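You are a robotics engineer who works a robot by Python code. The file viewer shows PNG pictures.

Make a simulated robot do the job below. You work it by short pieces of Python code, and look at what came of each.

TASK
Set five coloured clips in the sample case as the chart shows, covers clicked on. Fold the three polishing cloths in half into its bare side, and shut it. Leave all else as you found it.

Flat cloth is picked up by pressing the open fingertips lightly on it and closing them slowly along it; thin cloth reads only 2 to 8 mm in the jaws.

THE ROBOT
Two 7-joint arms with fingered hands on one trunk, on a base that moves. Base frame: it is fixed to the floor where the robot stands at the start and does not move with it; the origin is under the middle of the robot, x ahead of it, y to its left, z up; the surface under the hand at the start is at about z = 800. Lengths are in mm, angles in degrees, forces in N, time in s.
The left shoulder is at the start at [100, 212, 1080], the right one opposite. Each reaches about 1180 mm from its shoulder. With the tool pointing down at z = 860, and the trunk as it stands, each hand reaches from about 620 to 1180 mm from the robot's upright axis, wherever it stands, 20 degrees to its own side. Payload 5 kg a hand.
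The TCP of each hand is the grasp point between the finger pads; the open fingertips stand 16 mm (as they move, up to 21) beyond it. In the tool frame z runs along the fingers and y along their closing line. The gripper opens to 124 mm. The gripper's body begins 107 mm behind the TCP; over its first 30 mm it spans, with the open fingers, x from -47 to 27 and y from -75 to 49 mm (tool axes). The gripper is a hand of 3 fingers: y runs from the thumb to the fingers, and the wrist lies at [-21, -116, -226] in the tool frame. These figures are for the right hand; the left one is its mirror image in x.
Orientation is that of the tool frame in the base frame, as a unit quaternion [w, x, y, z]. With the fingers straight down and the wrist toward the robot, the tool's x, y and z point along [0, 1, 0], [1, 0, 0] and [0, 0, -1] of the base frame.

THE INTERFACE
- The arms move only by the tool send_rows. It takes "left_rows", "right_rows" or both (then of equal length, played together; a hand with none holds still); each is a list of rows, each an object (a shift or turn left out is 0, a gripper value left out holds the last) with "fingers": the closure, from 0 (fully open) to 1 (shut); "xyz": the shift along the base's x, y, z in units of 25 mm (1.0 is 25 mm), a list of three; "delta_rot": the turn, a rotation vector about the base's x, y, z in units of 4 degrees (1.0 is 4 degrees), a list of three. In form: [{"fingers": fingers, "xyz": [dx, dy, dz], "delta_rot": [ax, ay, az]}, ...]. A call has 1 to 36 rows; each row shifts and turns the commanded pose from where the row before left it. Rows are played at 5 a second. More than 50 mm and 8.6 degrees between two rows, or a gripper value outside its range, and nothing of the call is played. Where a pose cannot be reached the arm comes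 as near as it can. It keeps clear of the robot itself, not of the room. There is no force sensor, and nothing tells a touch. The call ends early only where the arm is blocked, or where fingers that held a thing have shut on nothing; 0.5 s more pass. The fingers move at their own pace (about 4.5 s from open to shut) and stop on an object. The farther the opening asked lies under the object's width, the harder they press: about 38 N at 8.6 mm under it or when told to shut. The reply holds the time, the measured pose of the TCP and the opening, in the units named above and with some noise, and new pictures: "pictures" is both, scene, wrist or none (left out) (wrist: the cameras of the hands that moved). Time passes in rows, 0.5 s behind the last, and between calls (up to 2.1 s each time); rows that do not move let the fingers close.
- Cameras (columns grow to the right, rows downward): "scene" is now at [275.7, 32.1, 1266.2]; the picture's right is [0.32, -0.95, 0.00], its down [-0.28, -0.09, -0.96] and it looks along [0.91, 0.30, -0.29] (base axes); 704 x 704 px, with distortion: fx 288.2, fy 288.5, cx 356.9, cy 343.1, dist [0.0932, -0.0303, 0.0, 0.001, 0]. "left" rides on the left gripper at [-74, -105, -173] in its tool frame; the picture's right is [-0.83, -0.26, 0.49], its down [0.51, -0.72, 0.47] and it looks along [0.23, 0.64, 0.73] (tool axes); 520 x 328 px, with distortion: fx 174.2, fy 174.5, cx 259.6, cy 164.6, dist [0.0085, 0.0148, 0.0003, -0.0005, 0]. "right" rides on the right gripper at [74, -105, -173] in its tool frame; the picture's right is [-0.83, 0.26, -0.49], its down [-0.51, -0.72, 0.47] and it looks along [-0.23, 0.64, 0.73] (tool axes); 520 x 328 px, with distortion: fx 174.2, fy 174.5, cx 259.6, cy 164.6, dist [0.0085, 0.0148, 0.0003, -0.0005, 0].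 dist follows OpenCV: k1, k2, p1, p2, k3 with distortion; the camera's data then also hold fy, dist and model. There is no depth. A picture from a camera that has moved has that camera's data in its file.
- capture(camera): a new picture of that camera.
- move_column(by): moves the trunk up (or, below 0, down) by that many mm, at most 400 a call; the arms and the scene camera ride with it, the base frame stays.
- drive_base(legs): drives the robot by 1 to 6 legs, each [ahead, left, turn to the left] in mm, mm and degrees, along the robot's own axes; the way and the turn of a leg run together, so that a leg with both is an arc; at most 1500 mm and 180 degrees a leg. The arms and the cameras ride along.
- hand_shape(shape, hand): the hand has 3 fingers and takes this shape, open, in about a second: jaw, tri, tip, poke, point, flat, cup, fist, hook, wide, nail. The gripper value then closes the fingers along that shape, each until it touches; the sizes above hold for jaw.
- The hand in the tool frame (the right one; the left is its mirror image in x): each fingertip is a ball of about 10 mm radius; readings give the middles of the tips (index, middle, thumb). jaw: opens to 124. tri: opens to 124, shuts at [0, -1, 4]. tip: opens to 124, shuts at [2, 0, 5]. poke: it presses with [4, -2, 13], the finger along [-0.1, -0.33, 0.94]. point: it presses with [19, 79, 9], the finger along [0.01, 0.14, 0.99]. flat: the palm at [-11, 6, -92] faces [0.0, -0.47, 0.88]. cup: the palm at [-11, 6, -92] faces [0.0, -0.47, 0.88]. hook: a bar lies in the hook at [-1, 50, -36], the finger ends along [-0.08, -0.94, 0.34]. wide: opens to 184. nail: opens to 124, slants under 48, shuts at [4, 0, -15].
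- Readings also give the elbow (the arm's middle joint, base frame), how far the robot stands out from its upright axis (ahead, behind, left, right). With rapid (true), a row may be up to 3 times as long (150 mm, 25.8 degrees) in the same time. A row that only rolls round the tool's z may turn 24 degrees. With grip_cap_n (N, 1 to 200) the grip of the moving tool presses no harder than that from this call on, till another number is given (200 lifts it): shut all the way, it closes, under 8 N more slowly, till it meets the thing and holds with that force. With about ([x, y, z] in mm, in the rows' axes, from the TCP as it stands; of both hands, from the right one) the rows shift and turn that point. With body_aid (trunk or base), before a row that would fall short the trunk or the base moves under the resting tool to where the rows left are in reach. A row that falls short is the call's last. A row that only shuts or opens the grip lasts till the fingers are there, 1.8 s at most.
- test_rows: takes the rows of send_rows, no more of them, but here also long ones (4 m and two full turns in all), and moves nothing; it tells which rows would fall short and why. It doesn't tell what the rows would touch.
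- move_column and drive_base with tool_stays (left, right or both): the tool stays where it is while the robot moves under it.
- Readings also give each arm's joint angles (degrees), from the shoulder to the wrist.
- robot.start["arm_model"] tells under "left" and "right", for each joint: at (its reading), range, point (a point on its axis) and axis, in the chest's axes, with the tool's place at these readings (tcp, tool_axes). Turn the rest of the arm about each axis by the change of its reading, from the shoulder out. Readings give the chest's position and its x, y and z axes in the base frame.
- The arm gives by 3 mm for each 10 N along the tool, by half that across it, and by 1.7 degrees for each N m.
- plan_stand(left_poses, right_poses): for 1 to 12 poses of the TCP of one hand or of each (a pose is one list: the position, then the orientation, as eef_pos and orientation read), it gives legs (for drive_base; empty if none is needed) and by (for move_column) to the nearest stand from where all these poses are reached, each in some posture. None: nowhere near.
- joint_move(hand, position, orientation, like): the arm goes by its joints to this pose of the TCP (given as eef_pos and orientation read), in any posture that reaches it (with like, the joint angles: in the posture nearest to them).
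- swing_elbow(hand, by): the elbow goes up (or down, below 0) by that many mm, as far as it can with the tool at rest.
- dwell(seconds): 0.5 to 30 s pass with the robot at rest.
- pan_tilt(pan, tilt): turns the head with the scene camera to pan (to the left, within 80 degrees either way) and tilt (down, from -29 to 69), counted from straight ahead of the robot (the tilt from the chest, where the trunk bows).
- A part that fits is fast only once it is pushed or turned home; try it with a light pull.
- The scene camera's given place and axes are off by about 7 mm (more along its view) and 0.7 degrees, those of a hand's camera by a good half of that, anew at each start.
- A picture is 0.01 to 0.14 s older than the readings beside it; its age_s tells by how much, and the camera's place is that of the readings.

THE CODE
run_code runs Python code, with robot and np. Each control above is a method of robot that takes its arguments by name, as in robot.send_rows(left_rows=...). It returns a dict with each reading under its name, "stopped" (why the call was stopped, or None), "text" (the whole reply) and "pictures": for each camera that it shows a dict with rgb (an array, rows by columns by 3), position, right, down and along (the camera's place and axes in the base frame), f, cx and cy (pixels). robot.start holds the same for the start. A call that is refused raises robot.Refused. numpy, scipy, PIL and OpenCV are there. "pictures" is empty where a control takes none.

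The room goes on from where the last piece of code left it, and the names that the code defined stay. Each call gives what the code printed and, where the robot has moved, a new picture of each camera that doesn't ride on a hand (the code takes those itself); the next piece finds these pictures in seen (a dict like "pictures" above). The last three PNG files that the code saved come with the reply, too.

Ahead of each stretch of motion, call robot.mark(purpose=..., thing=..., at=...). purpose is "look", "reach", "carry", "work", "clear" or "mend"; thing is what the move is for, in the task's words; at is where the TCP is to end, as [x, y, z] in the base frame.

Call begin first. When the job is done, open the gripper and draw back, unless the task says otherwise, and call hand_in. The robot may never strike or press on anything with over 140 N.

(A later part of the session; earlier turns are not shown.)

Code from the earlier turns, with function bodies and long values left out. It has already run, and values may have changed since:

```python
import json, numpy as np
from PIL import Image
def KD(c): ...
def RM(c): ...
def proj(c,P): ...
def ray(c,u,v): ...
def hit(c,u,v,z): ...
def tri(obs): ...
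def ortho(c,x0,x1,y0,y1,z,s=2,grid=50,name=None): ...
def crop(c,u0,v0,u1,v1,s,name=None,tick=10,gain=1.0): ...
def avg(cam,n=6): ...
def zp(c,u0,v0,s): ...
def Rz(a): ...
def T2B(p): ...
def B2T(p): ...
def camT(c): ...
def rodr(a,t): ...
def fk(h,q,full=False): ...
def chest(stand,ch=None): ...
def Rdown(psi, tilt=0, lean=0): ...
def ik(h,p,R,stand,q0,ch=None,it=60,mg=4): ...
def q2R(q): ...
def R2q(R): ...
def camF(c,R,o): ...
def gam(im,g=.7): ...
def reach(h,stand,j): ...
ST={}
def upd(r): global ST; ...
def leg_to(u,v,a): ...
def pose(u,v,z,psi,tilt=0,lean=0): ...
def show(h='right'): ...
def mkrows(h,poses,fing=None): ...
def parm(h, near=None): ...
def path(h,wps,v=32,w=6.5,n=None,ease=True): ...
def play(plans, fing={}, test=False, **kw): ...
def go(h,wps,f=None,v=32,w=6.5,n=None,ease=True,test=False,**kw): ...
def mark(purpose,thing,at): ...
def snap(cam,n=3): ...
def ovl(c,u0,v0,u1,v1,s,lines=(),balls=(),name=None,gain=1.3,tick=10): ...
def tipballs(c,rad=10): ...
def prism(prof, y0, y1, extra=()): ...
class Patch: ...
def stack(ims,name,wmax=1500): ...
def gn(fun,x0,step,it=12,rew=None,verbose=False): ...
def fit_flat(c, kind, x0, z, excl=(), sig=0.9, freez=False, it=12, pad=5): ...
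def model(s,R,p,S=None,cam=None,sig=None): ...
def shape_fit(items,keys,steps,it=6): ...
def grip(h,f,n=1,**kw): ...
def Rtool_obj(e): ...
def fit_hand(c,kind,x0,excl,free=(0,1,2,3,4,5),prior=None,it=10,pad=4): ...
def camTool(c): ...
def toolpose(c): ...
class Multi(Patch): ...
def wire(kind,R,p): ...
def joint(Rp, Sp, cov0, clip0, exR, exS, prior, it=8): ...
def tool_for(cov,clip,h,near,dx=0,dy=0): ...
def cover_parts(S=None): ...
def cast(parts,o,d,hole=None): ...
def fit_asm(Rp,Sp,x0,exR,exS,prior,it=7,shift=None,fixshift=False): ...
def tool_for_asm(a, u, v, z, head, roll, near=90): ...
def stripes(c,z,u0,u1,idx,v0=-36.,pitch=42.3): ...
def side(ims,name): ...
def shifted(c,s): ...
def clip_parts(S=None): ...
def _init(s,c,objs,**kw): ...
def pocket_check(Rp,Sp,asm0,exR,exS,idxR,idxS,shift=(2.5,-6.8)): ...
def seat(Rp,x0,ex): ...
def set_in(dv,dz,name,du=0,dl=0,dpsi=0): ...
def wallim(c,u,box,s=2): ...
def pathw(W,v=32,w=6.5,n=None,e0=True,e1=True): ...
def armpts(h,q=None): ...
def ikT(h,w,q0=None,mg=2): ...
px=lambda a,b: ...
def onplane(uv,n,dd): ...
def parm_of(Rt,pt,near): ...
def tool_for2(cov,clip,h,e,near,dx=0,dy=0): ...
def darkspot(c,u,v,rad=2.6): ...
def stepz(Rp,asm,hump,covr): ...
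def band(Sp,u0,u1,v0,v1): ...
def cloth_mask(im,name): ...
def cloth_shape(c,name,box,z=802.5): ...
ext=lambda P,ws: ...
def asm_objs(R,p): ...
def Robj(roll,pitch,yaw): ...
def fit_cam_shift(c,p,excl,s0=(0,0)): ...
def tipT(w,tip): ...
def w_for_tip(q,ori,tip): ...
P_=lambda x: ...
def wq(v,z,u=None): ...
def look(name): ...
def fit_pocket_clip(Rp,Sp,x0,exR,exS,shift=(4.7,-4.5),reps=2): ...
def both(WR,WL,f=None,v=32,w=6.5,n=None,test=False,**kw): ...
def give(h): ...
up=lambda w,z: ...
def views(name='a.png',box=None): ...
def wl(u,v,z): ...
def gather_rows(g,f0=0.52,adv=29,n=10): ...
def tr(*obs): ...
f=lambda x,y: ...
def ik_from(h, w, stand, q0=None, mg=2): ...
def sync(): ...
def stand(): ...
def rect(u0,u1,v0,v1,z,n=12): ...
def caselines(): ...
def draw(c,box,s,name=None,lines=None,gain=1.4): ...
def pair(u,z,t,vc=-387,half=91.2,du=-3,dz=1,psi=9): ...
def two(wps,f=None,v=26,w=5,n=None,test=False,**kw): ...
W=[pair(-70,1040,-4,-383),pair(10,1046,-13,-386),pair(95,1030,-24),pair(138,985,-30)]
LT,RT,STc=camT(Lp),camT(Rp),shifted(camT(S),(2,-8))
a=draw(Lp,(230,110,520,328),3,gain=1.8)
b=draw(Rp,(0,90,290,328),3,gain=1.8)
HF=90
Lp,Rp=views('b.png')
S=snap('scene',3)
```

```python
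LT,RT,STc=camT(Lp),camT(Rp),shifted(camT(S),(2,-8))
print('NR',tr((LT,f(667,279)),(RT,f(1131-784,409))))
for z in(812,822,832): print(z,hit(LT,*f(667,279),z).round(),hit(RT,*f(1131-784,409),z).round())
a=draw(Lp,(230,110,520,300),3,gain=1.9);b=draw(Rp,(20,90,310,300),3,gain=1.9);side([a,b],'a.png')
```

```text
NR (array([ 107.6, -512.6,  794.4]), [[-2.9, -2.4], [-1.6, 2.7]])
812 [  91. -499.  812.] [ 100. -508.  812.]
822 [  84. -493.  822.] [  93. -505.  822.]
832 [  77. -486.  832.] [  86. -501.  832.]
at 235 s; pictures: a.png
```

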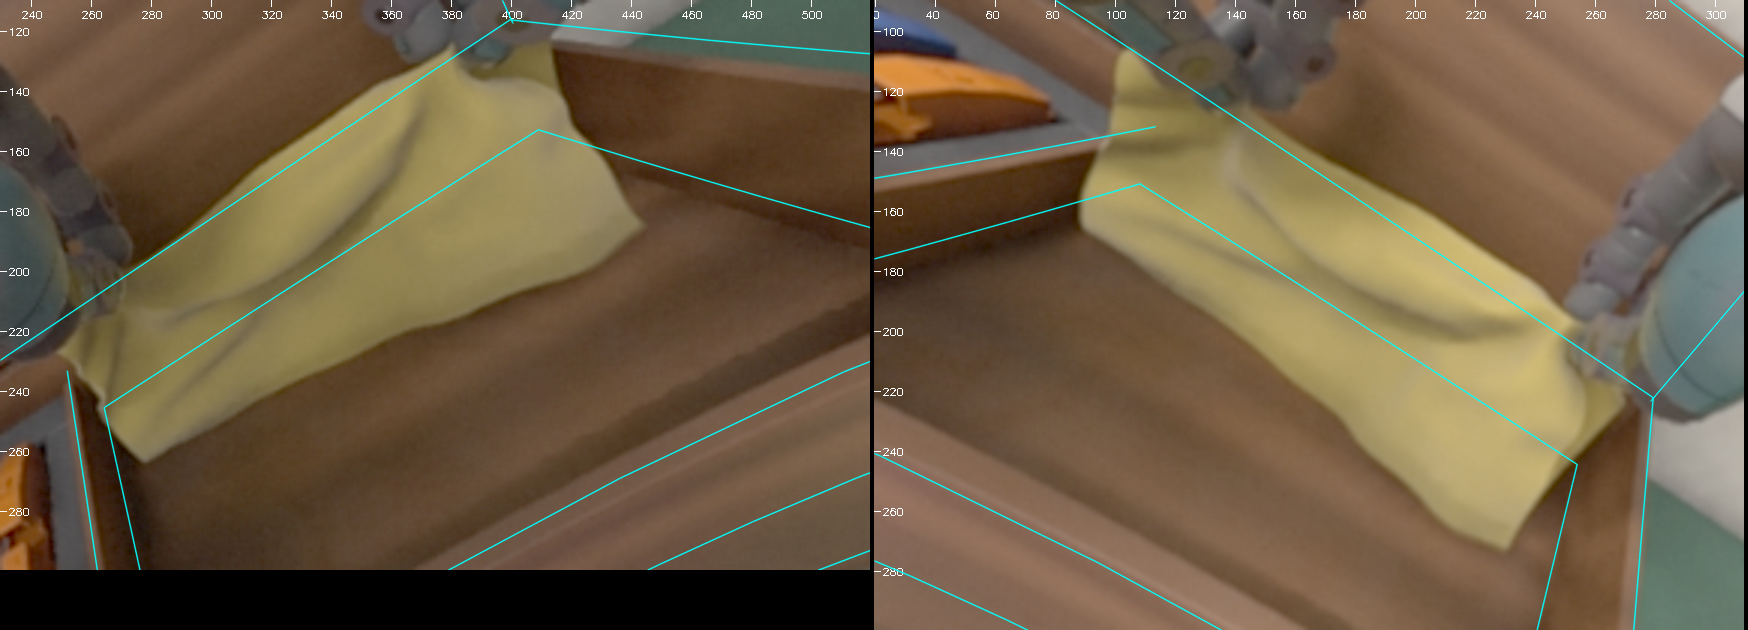

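```python
mark('work','yellow polishing cloth',(126,-387,917))
WR=[(122,-476,946,9,-28,0),(143,-476,946,9,-32,0),(149,-476,936,9,-33,0),(140,-477,925,9,-31,0),(129,-477,917,9,-28,0)]
WL=[(114,-297.5,936,-9,-26,0),(124,-298,934,-9,-28,0),(128,-298,929,-9,-29,0),(128,-297.5,923,-9,-29,0),(124,-297,918,-9,-28,0)]
r=both(WR,WL,v=10)
Lp,Rp=views('b.png')
S=snap('scene',3)
crop(S,350,200,530,320,8,'a.png',gain=1.5)
```

```text
right at [ 129.1 -478.1  917.2] psi 9.1 meas-cmd [ 0.1 -1.1  0.2] [-0.2 -0.3 -0.1] grip 1.9 [[9.3, 9.3, 3.9], [-15.1, 4.9, 2.0], [1.2, -6.1, 2.1]] q [124.9, 60.0, -90.1, 104.5, 33.8, -44.8, 64.2] t 236.9
left at [ 124.9 -297.4  918.1] psi -8.8 meas-cmd [ 0.9 -0.4  0.1] [-0.2  0.1 -0.1] grip 1.5 [[-9.1, 9.9, 3.7], [15.4, 8.8, 3.1], [-0.2, -3.1, 1.7]] q [113.1, 22.1, -74.5, 95.3, 21.8, -66.8, 64.4] t 236.9
at 237 s; pictures: scene, b.png, a.png
```

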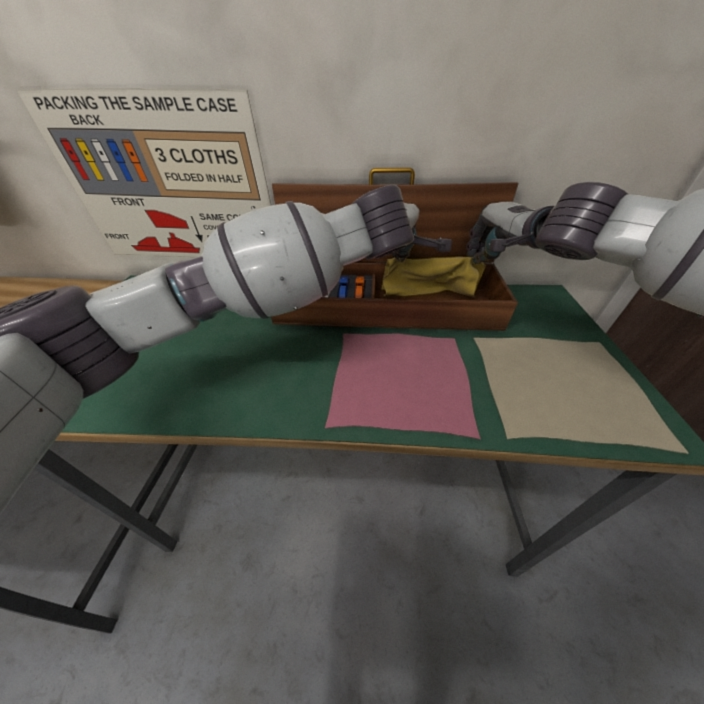

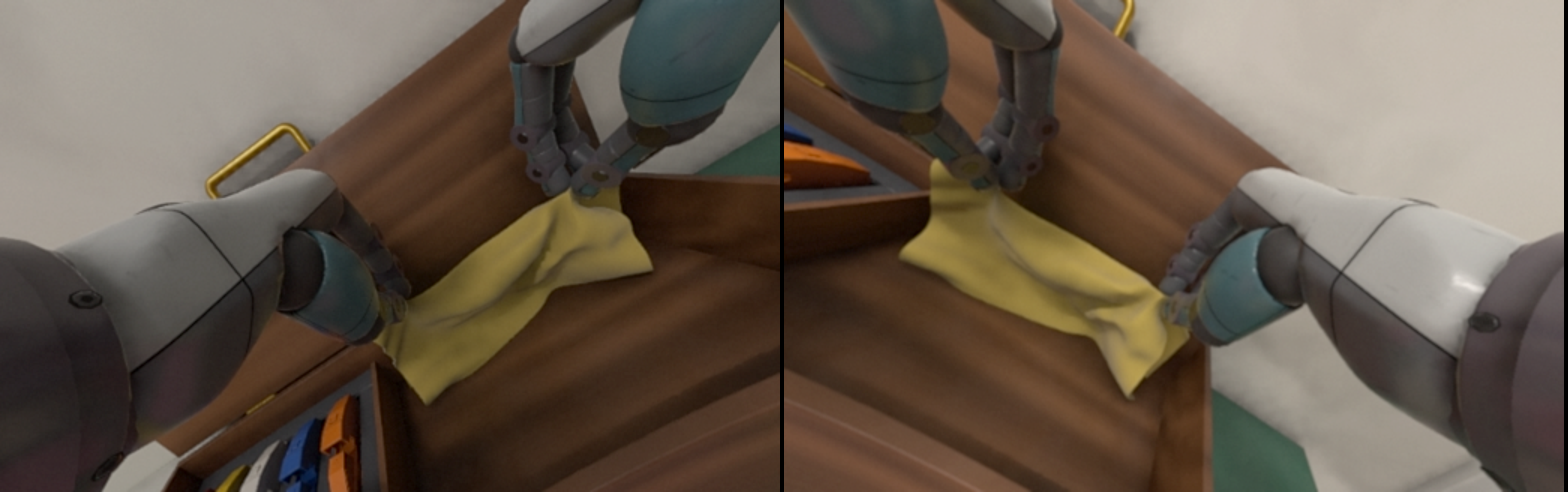

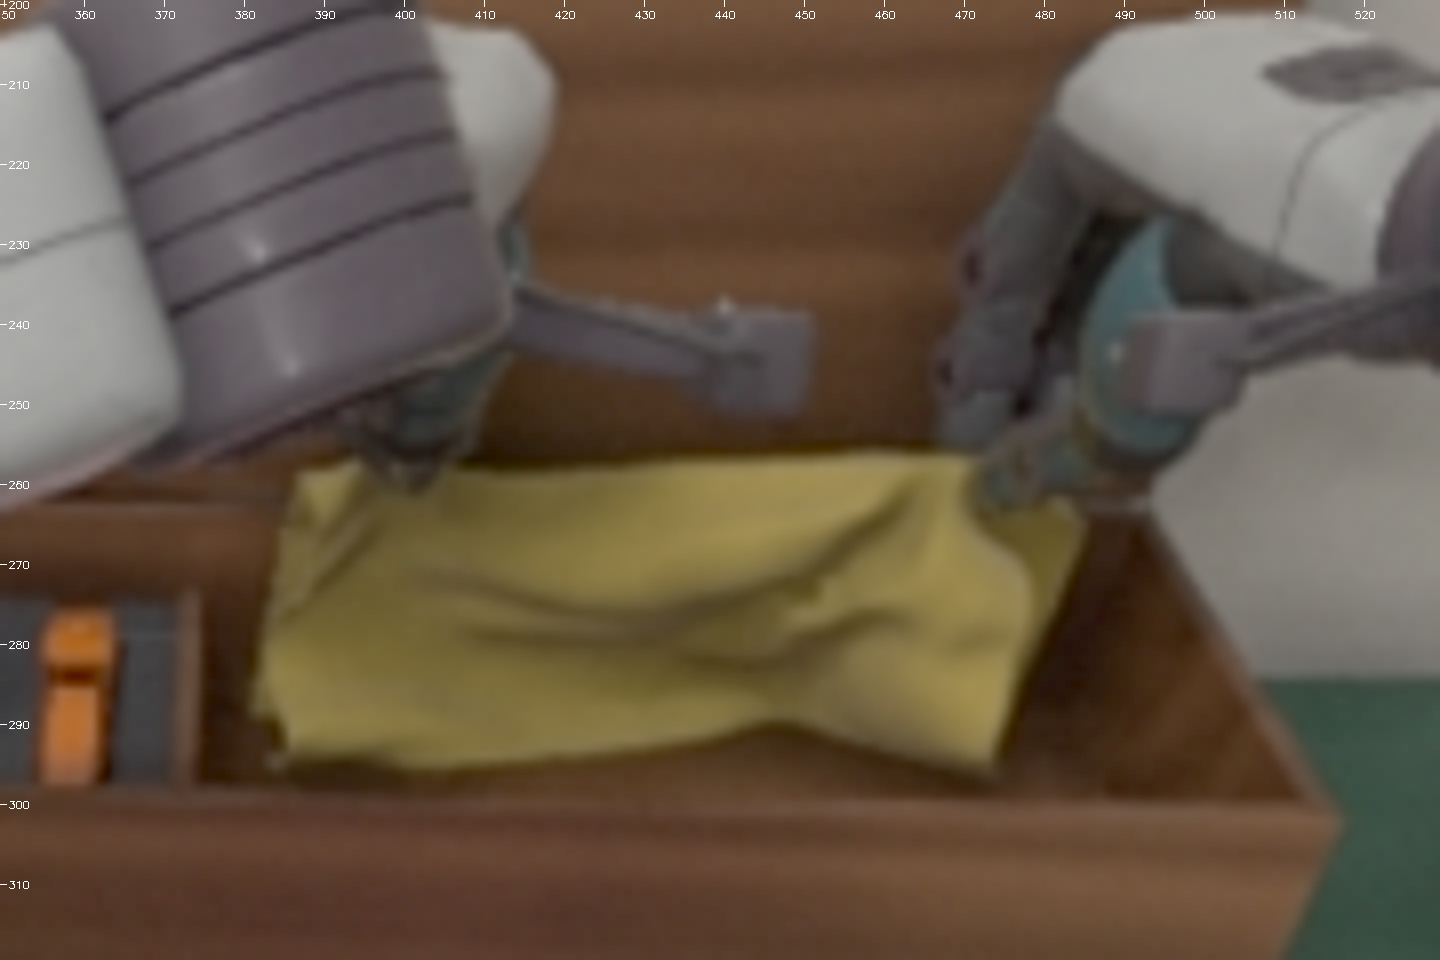

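```python
Lp=snap('left',6);Rp=snap('right',6)
a=crop(Lp,350,115,450,205,7,gain=1.8);b=crop(Rp,180,185,280,275,7,gain=1.8);side([a,b],'a.png')
a=crop(Lp,240,190,340,280,7,gain=1.8);b=crop(Rp,65,110,165,200,7,gain=1.8);side([a,b],'b.png')
LT,RT=camT(Lp),camT(Rp)
for z in(812,822,832): print(z,hit(LT,*f(653,270),z).round(),hit(RT,*f(1131-784,402),z).round())
```

```text
812 [ 114. -491.  812.] [ 118. -500.  812.]
822 [ 105. -484.  822.] [ 109. -497.  822.]
832 [  97. -477.  832.] [ 101. -494.  832.]
at 237 s; pictures: a.png, b.png
```

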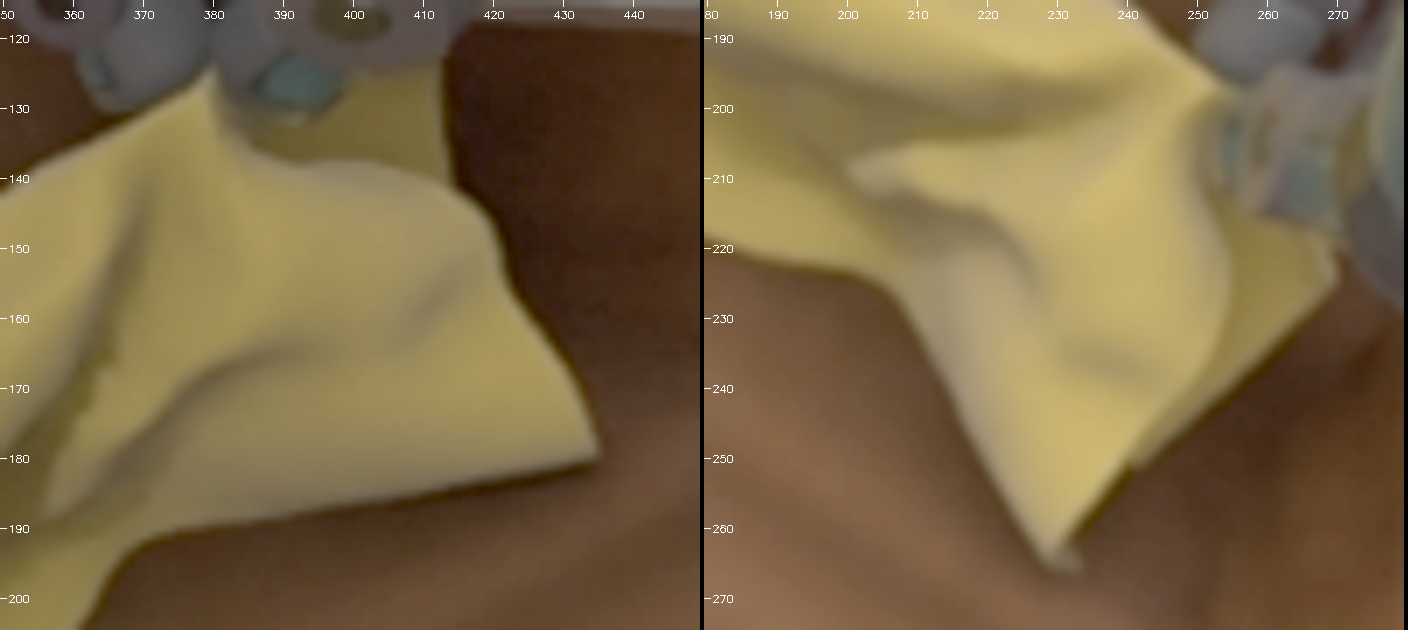

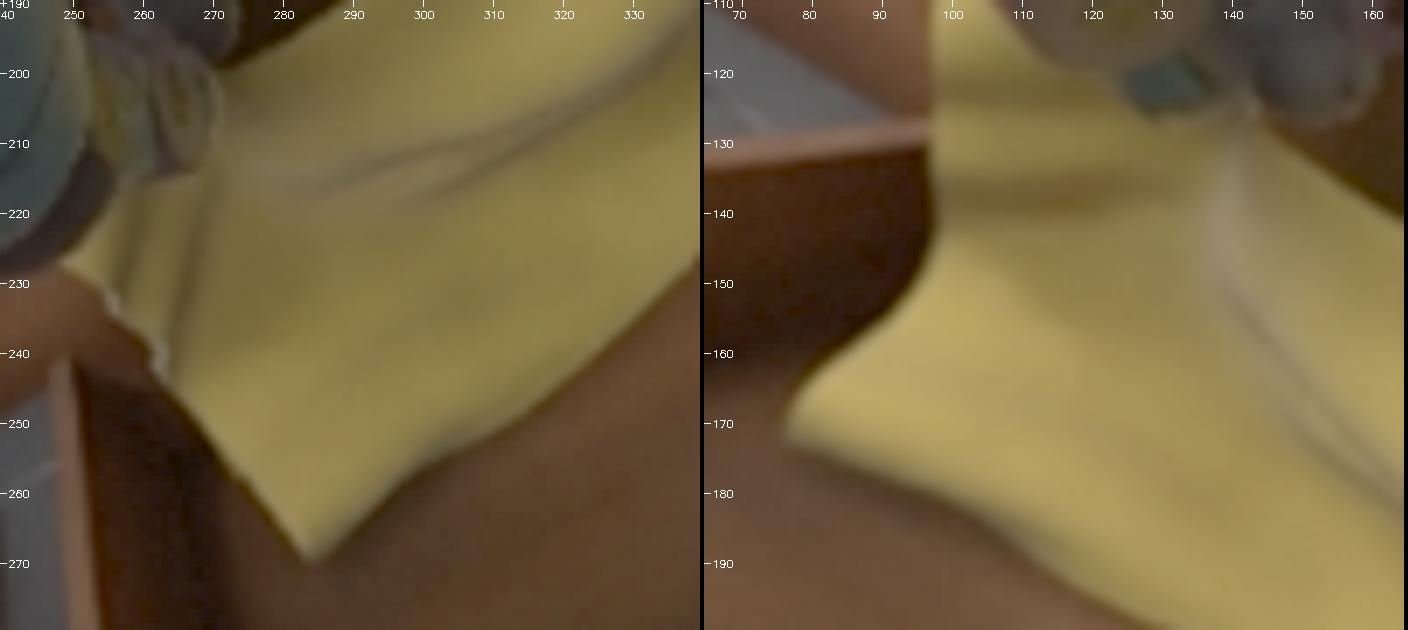

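```python
print(hit(RT,242,251,812).round(),hit(RT,233,266,812).round())
mark('work','yellow polishing cloth',(52,-387,853))
r=two([pair(108,905,-23,half=HF),pair(84,885,-16,half=HF),pair(63,865,-8,half=HF),pair(53,853,-3,half=HF)],v=12)
Lp,Rp=views('b.png')
o1=ortho(camT(Lp),-20,200,-560,-210,816,s=2.1,grid=50);o2=ortho(camT(Rp),-20,200,-560,-210,816,s=2.1,grid=50)
side([gam(o1,.65),gam(o2,.65)],'c.png')
```

```text
[ 152. -509.  812.] [ 121. -502.  812.]
right at [  52.7 -477.9  852.2] psi 9.1 meas-cmd [-0.3 -0.9 -0.8] [ 0.   0.1 -0.1] grip 1.9 [[9.3, 9.3, 3.9], [-15.1, 4.9, 2.0], [0.1, -4.7, 0.9]] q [129.3, 58.6, -94.5, 104.0, 62.0, -58.3, 48.9] t 239.9
left at [  50.2 -298.1  853.7] psi -9.0 meas-cmd [ 0.2 -1.1 -0.3] [0.2 0.2 0. ] grip 1.5 [[-9.1, 9.9, 3.7], [14.5, 8.1, 3.3], [-0.2, -3.1, 1.7]] q [114.4, 20.5, -74.8, 93.8, 45.2, -79.5, 57.6] t 239.9
at 240 s; pictures: scene, b.png, c.png
```

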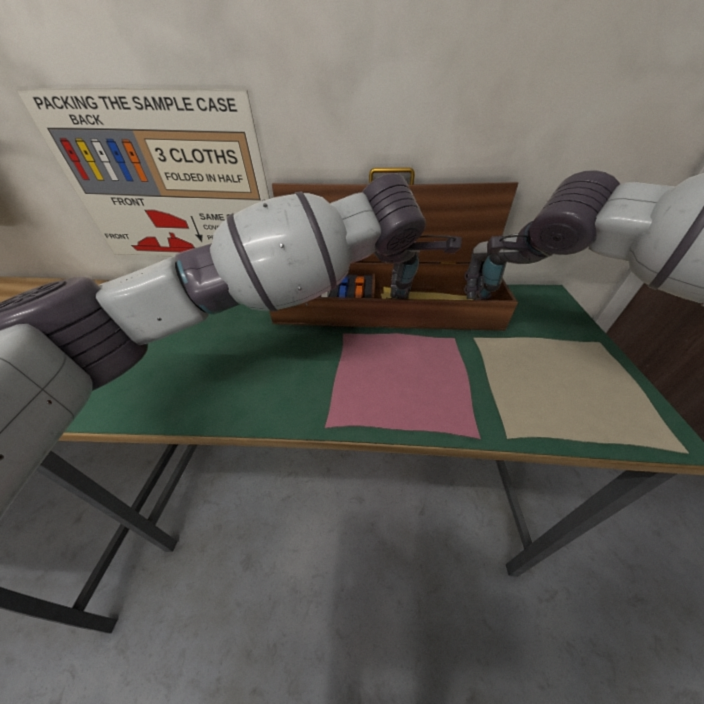

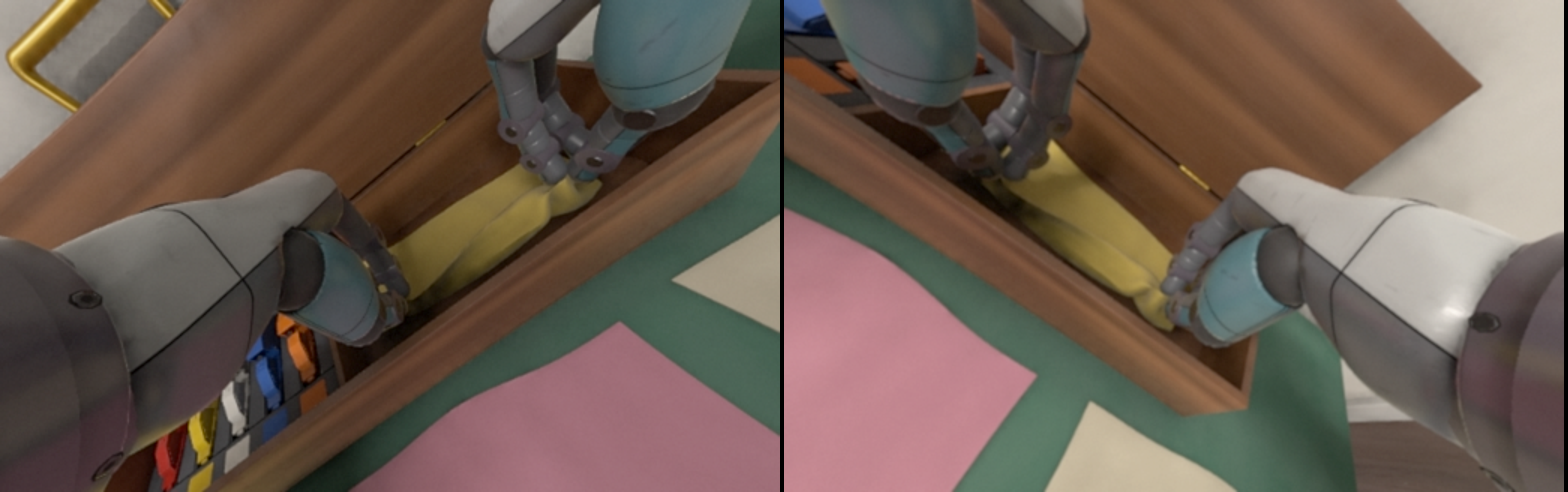

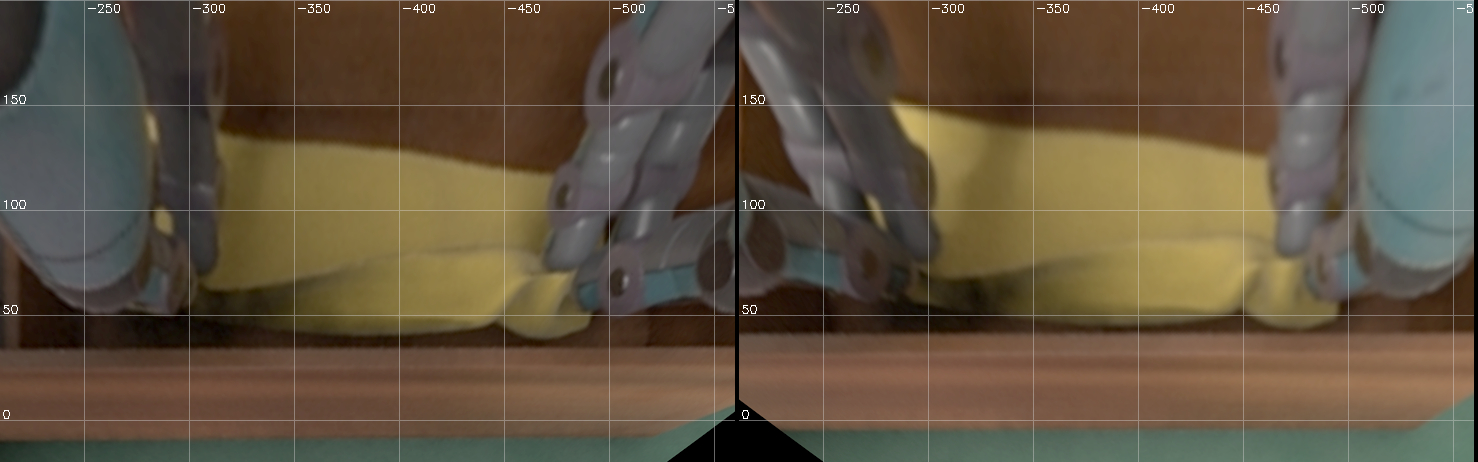

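```python
mark('clear','yellow polishing cloth',(30,-387,930))
r=upd(robot.send_rows(left_rows=[{'fingers':.83},{}],right_rows=[{'fingers':.83},{}]));show('left');show('right')
r=two([pair(54,880,-3,half=HF),pair(46,910,-2,half=HF,vc=-384),pair(20,935,0,half=HF,vc=-376)],v=20)
Lp,Rp=views('b.png')
o1=ortho(camT(Lp),-20,200,-560,-210,812,s=2.1,grid=50);o2=ortho(camT(Rp),-20,200,-560,-210,812,s=2.1,grid=50)
side([gam(o1,.65),gam(o2,.65)],'c.png')
```

```text
left at [  51.5 -298.   853.7] psi -9.0 meas-cmd [ 1.5 -1.  -0.3] [0.3 0.3 0. ] grip 21.7 [[-7.9, 20.8, 5.1], [14.9, 19.6, 5.5], [-0.2, -20.2, 3.3]] q [114.5, 20.4, -74.7, 93.5, 45.4, -79.5, 57.5] t 241.4
right at [  53.1 -478.2  851.7] psi 9.1 meas-cmd [ 0.1 -1.2 -1.3] [ 0.   0.1 -0.1] grip 21.3 [[8.4, 19.6, 5.1], [-15.1, 20.6, 6.3], [-0.1, -21.4, 4.7]] q [129.3, 58.6, -94.5, 104.0, 61.9, -58.3, 48.9] t 241.4
right at [  19.6 -466.1  934.5] psi 9.0 meas-cmd [-0.4 -0.1 -0.5] [-0.1 -0.1 -0. ] grip 21.3 [[8.4, 19.6, 5.1], [-15.1, 20.6, 6.3], [-0.1, -21.4, 4.7]] q [137.3, 58.8, -93.2, 107.0, 70.5, -67.4, 47.4] t 243.3
left at [  17.2 -286.5  935.9] psi -9.0 meas-cmd [ 0.2 -0.5 -0.1] [ 0.1 -0.2  0. ] grip 20.5 [[-7.9, 20.8, 5.1], [14.9, 19.6, 5.5], [0.3, -20.9, 4.4]] q [119.5, 21.6, -70.4, 97.3, 53.2, -87.6, 56.7] t 243.3
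at 243 s; pictures: scene, b.png, c.png
```

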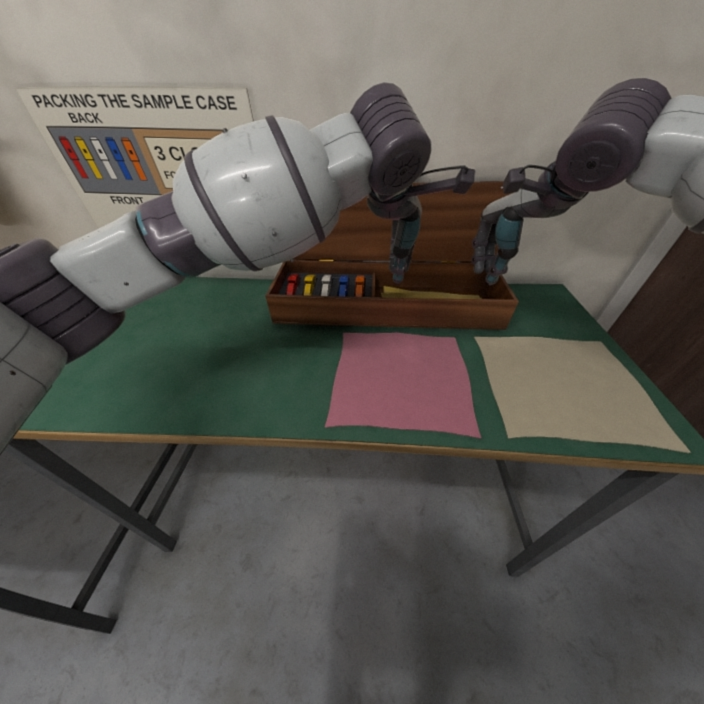

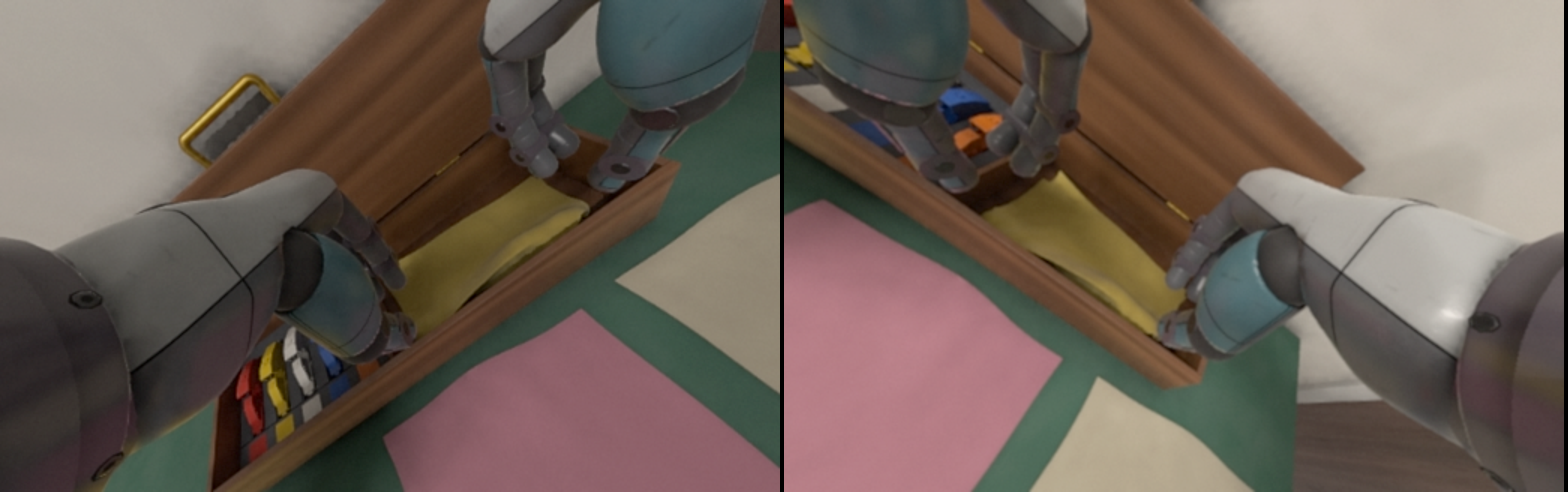

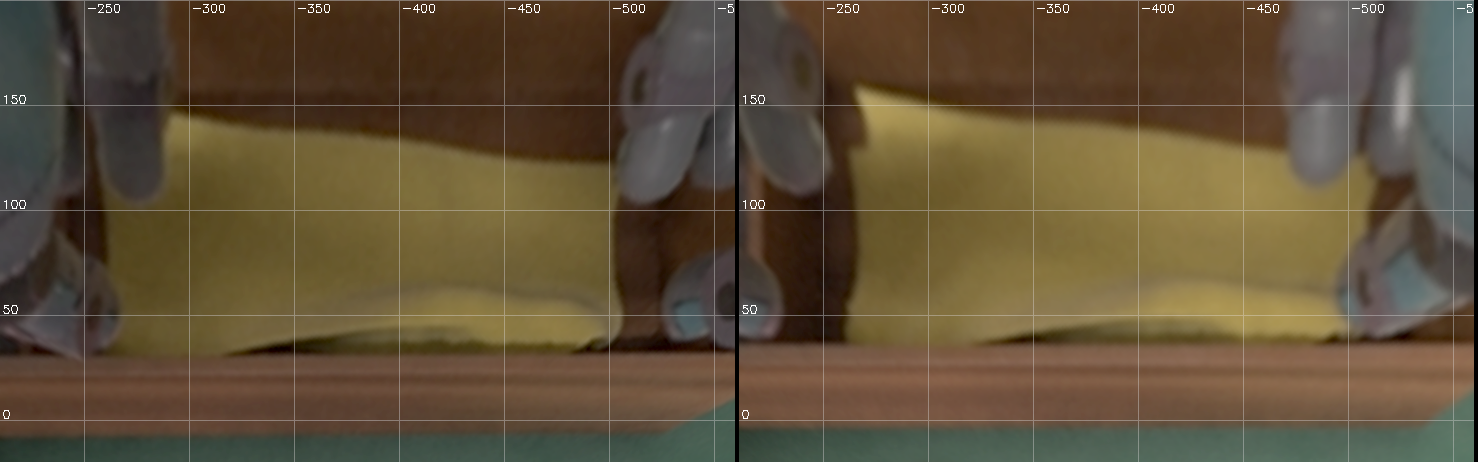

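```python
Lp=snap('left',10);Rp=snap('right',10);S=snap('scene',6)
def enh(im,lo=2,hi=99.5):
    g=im.astype(float);a,b=np.percentile(g,lo),np.percentile(g,hi);return np.clip((g-a)/(b-a)*255,0,255).astype(np.uint8)
a=enh(crop(Rp,120,100,270,235,7));b=enh(crop(Lp,255,105,405,240,7))
Image.fromarray(a).save('a.png');Image.fromarray(b).save('b.png')
crop(S,365,265,515,315,10,'c.png',gain=1.6)
```

```text
at 243 s; pictures: a.png, b.png, c.png
```

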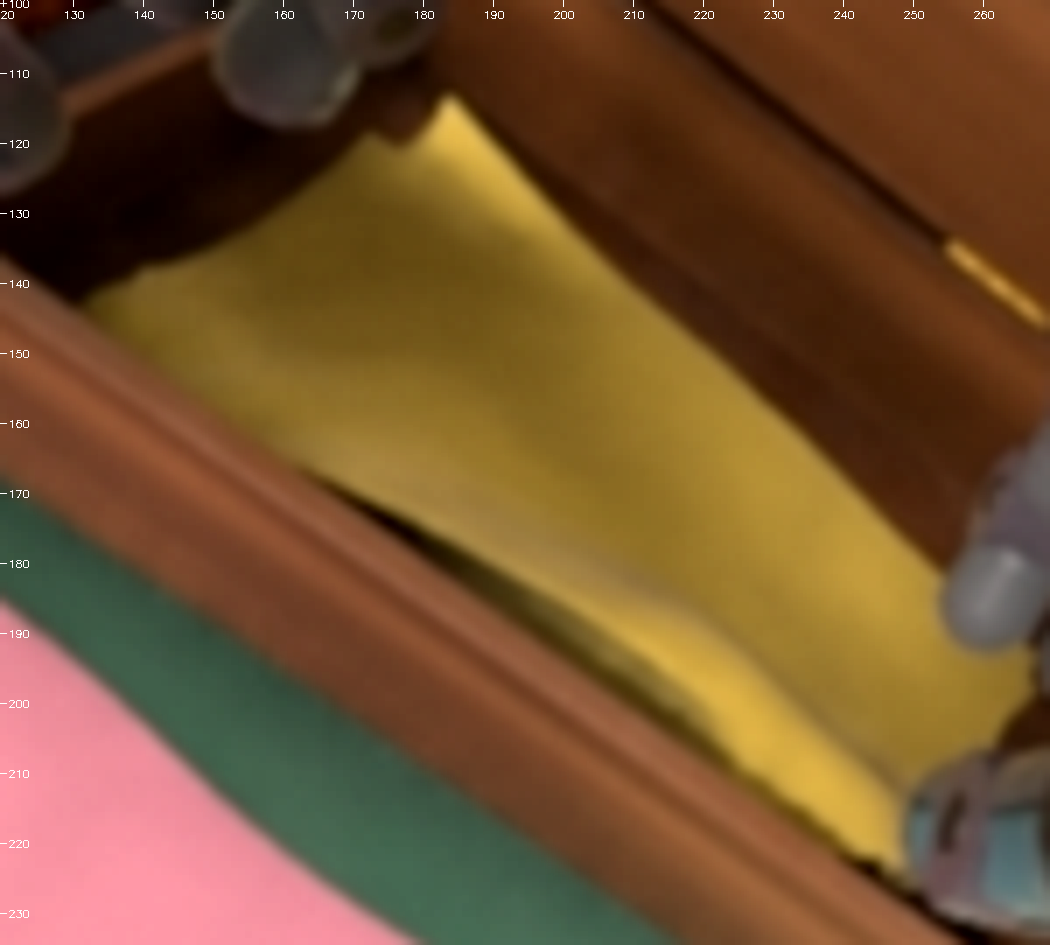

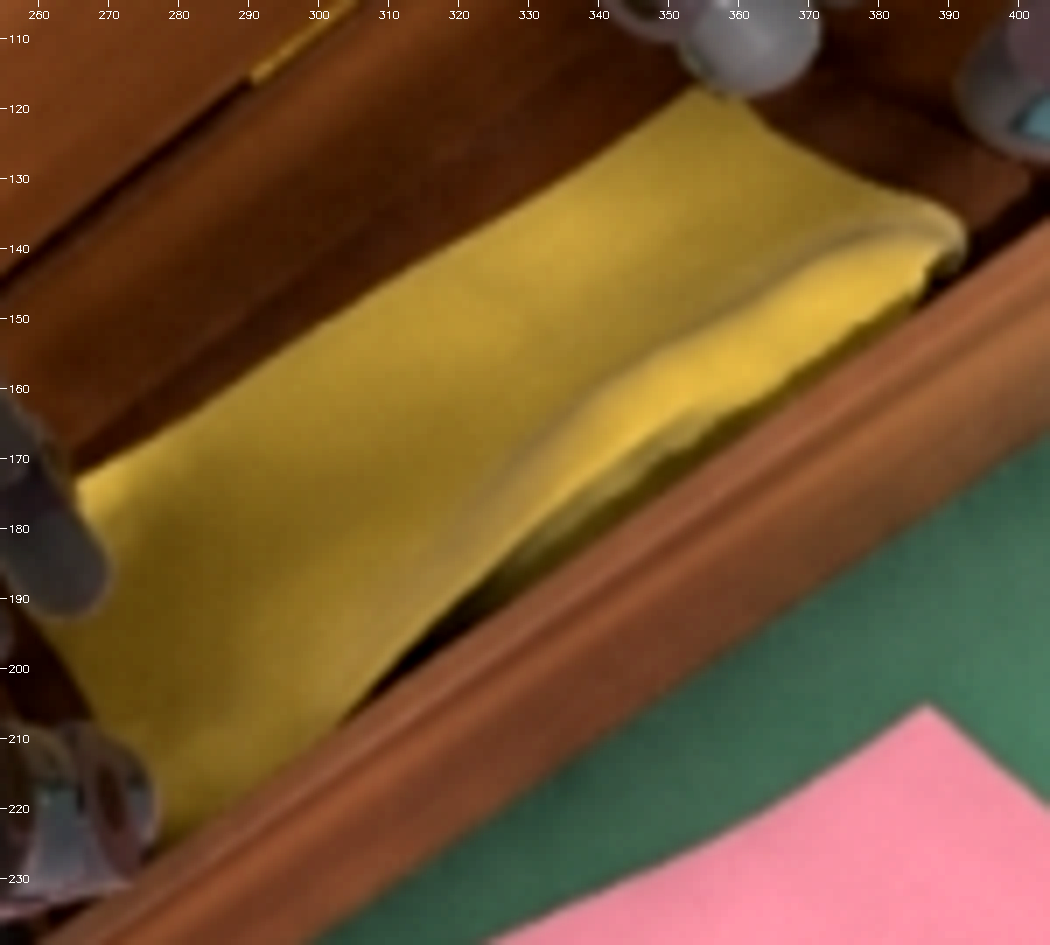

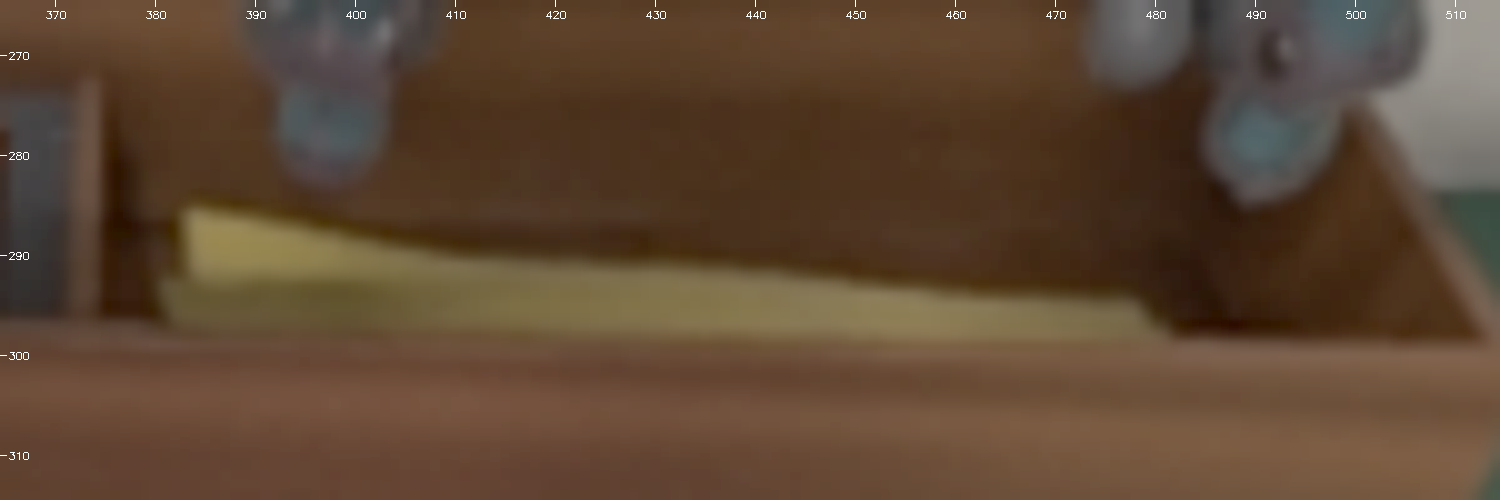

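```python
LT,RT,STc=camT(Lp),camT(Rp),shifted(camT(S),(2,-8))
print('curled corner',tr((RT,(184,113)),(STc,(383,285))))
m=cloth_shape(STc,'pink',(-290,0,-445,-150))
m=cloth_shape(STc,'cream',(-290,0,-740,-445))
o0=ortho(STc,-300,20,-740,-130,802.5,s=2,grid=50,name='a.png')
o1=ortho(LT,-300,20,-470,-130,802.5,s=2,grid=50);o2=ortho(RT,-300,20,-470,-130,802.5,s=2,grid=50);side([o1,o2],'b.png')
```

```text
curled corner (array([ 157.1, -265.3,  816.5]), [[-0.2, -1.5], [0.7, 0.9]])
pink corners FL FR NR NL [[-31.2, -177.2], [-29.2, -419.2], [-268.8, -415.2], [-267.2, -168.2]] centroid -145.4 -297.4 side 244.2
   v -197: u -264.8 .. -27.8 mid -146.2 len 237.0
   v -247: u -262.8 .. -24.2 mid -143.5 len 238.5
   v -297: u -264.8 .. -18.8 mid -141.8 len 246.0
   v -347: u -263.8 .. -25.2 mid -144.5 len 238.5
   v -397: u -268.2 .. -29.2 mid -148.8 len 239.0
   at mid: v -172.25 -425.25
cream corners FL FR NR NL [[-23.2, -466.2], [-26.8, -713.2], [-266.8, -709.8], [-265.8, -458.2]] centroid -141.6 -589.5 side 247.0
   v -489: u -261.8 .. -22.2 mid -142.0 len 239.5
   v -539: u -259.8 .. -18.8 mid -139.2 len 241.0
   v -589: u -261.2 .. -15.8 mid -138.5 len 245.5
   v -639: u -260.8 .. -21.8 mid -141.2 len 239.0
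   v -689: u -266.2 .. -25.8 mid -146.0 len 240.5
   at mid: v -462.75 -720.25
at 243 s; pictures: a.png, b.png
```

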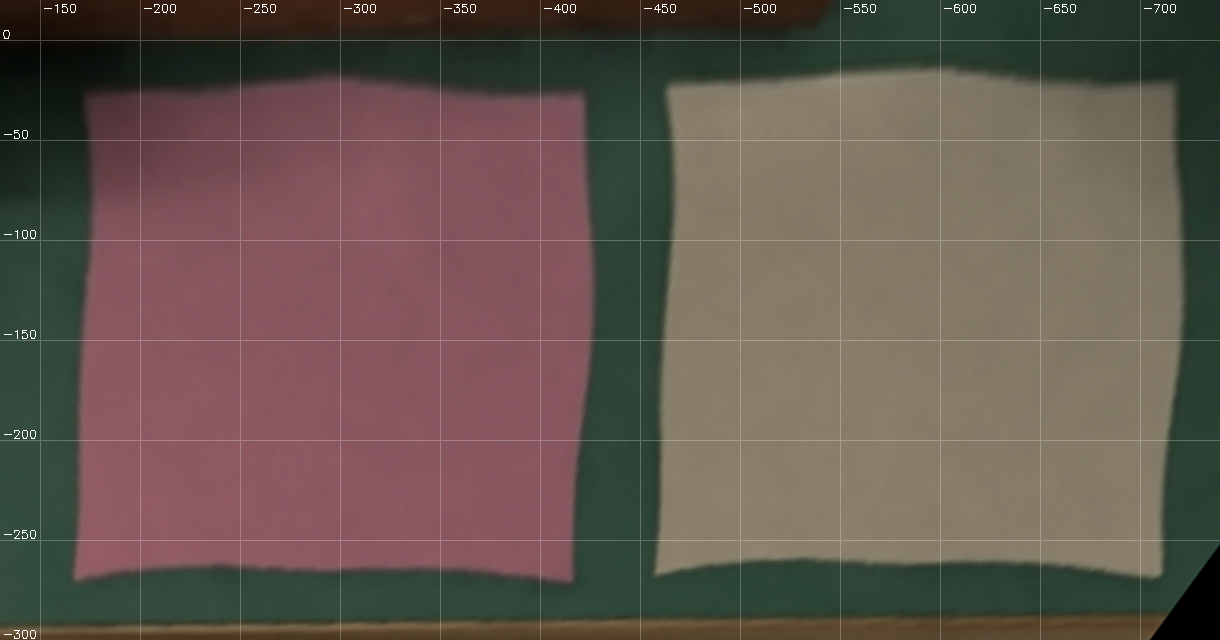

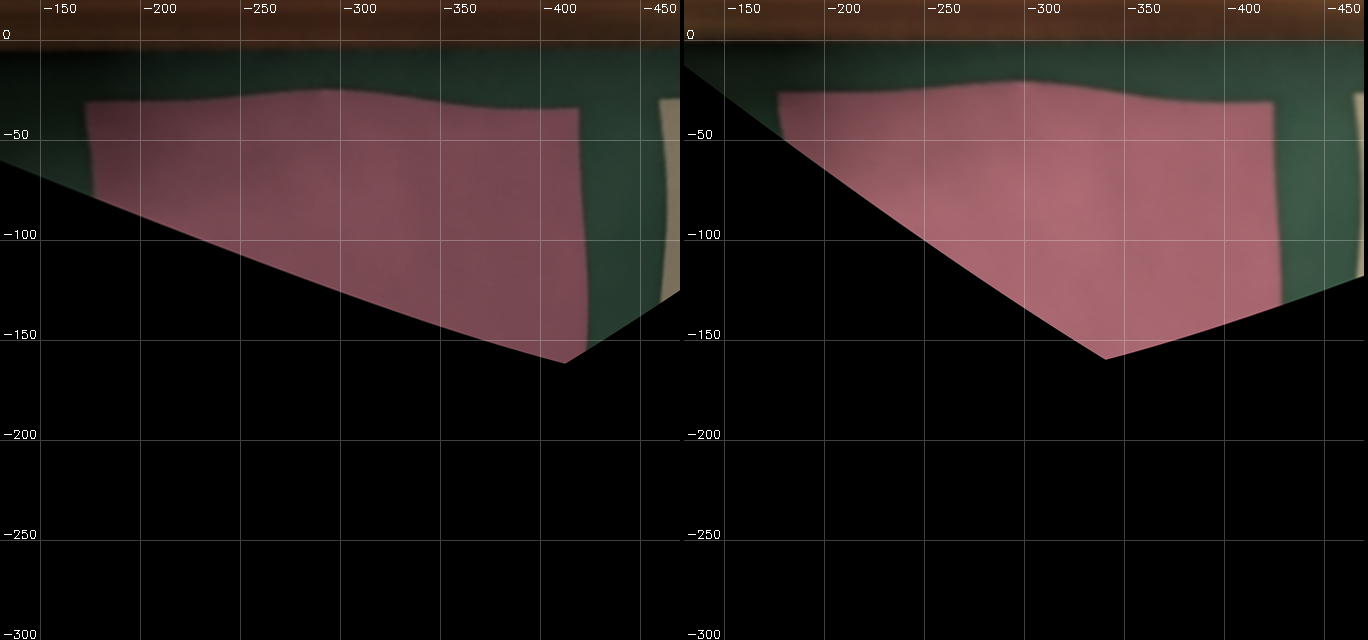

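```python
mark('reach','pink polishing cloth',(-150,-300,835))
WR=[(-50,-440,925,9,0,0),(-125,-407,880,9,0,0),(-150,-397,835,9,0,0)]
WL=[(-52,-254,926,-9,-.4,0),(-126,-215,880,-9,-.6,0),(-150,-203,834,-9,-.6,0)]
r=both(WR,WL,f=0.70,v=26)
Lp,Rp=views('b.png')
LT,RT=camT(Lp),camT(Rp)
o1=ortho(LT,-300,0,-460,-140,801.5,s=2.2,grid=50);o2=ortho(RT,-300,0,-460,-140,802.5,s=2.2,grid=50);side([gam(o1,.8),gam(o2,.8)],'c.png')
```

```text
right at [-150.3 -397.6  833.9] psi 9.0 meas-cmd [-0.3 -0.6 -1.1] [ 0.  0. -0.] grip 36.5 [[7.8, 28.1, 5.2], [-15.1, 28.8, 5.6], [-0.8, -29.0, 3.8]] q [129.6, 63.0, -96.5, 133.5, 53.4, -72.5, 72.0] t 245.9
left at [-149.9 -203.8  833.5] psi -9.2 meas-cmd [ 0.1 -0.8 -0.5] [ 0.2 -0.1  0.2] grip 33.8 [[-8.1, 27.8, 4.7], [15.2, 28.0, 4.9], [0.0, -29.2, 4.0]] q [108.6, 38.5, -73.4, 127.3, 46.4, -89.9, 69.1] t 245.9
at 246 s; pictures: scene, b.png, c.png
```

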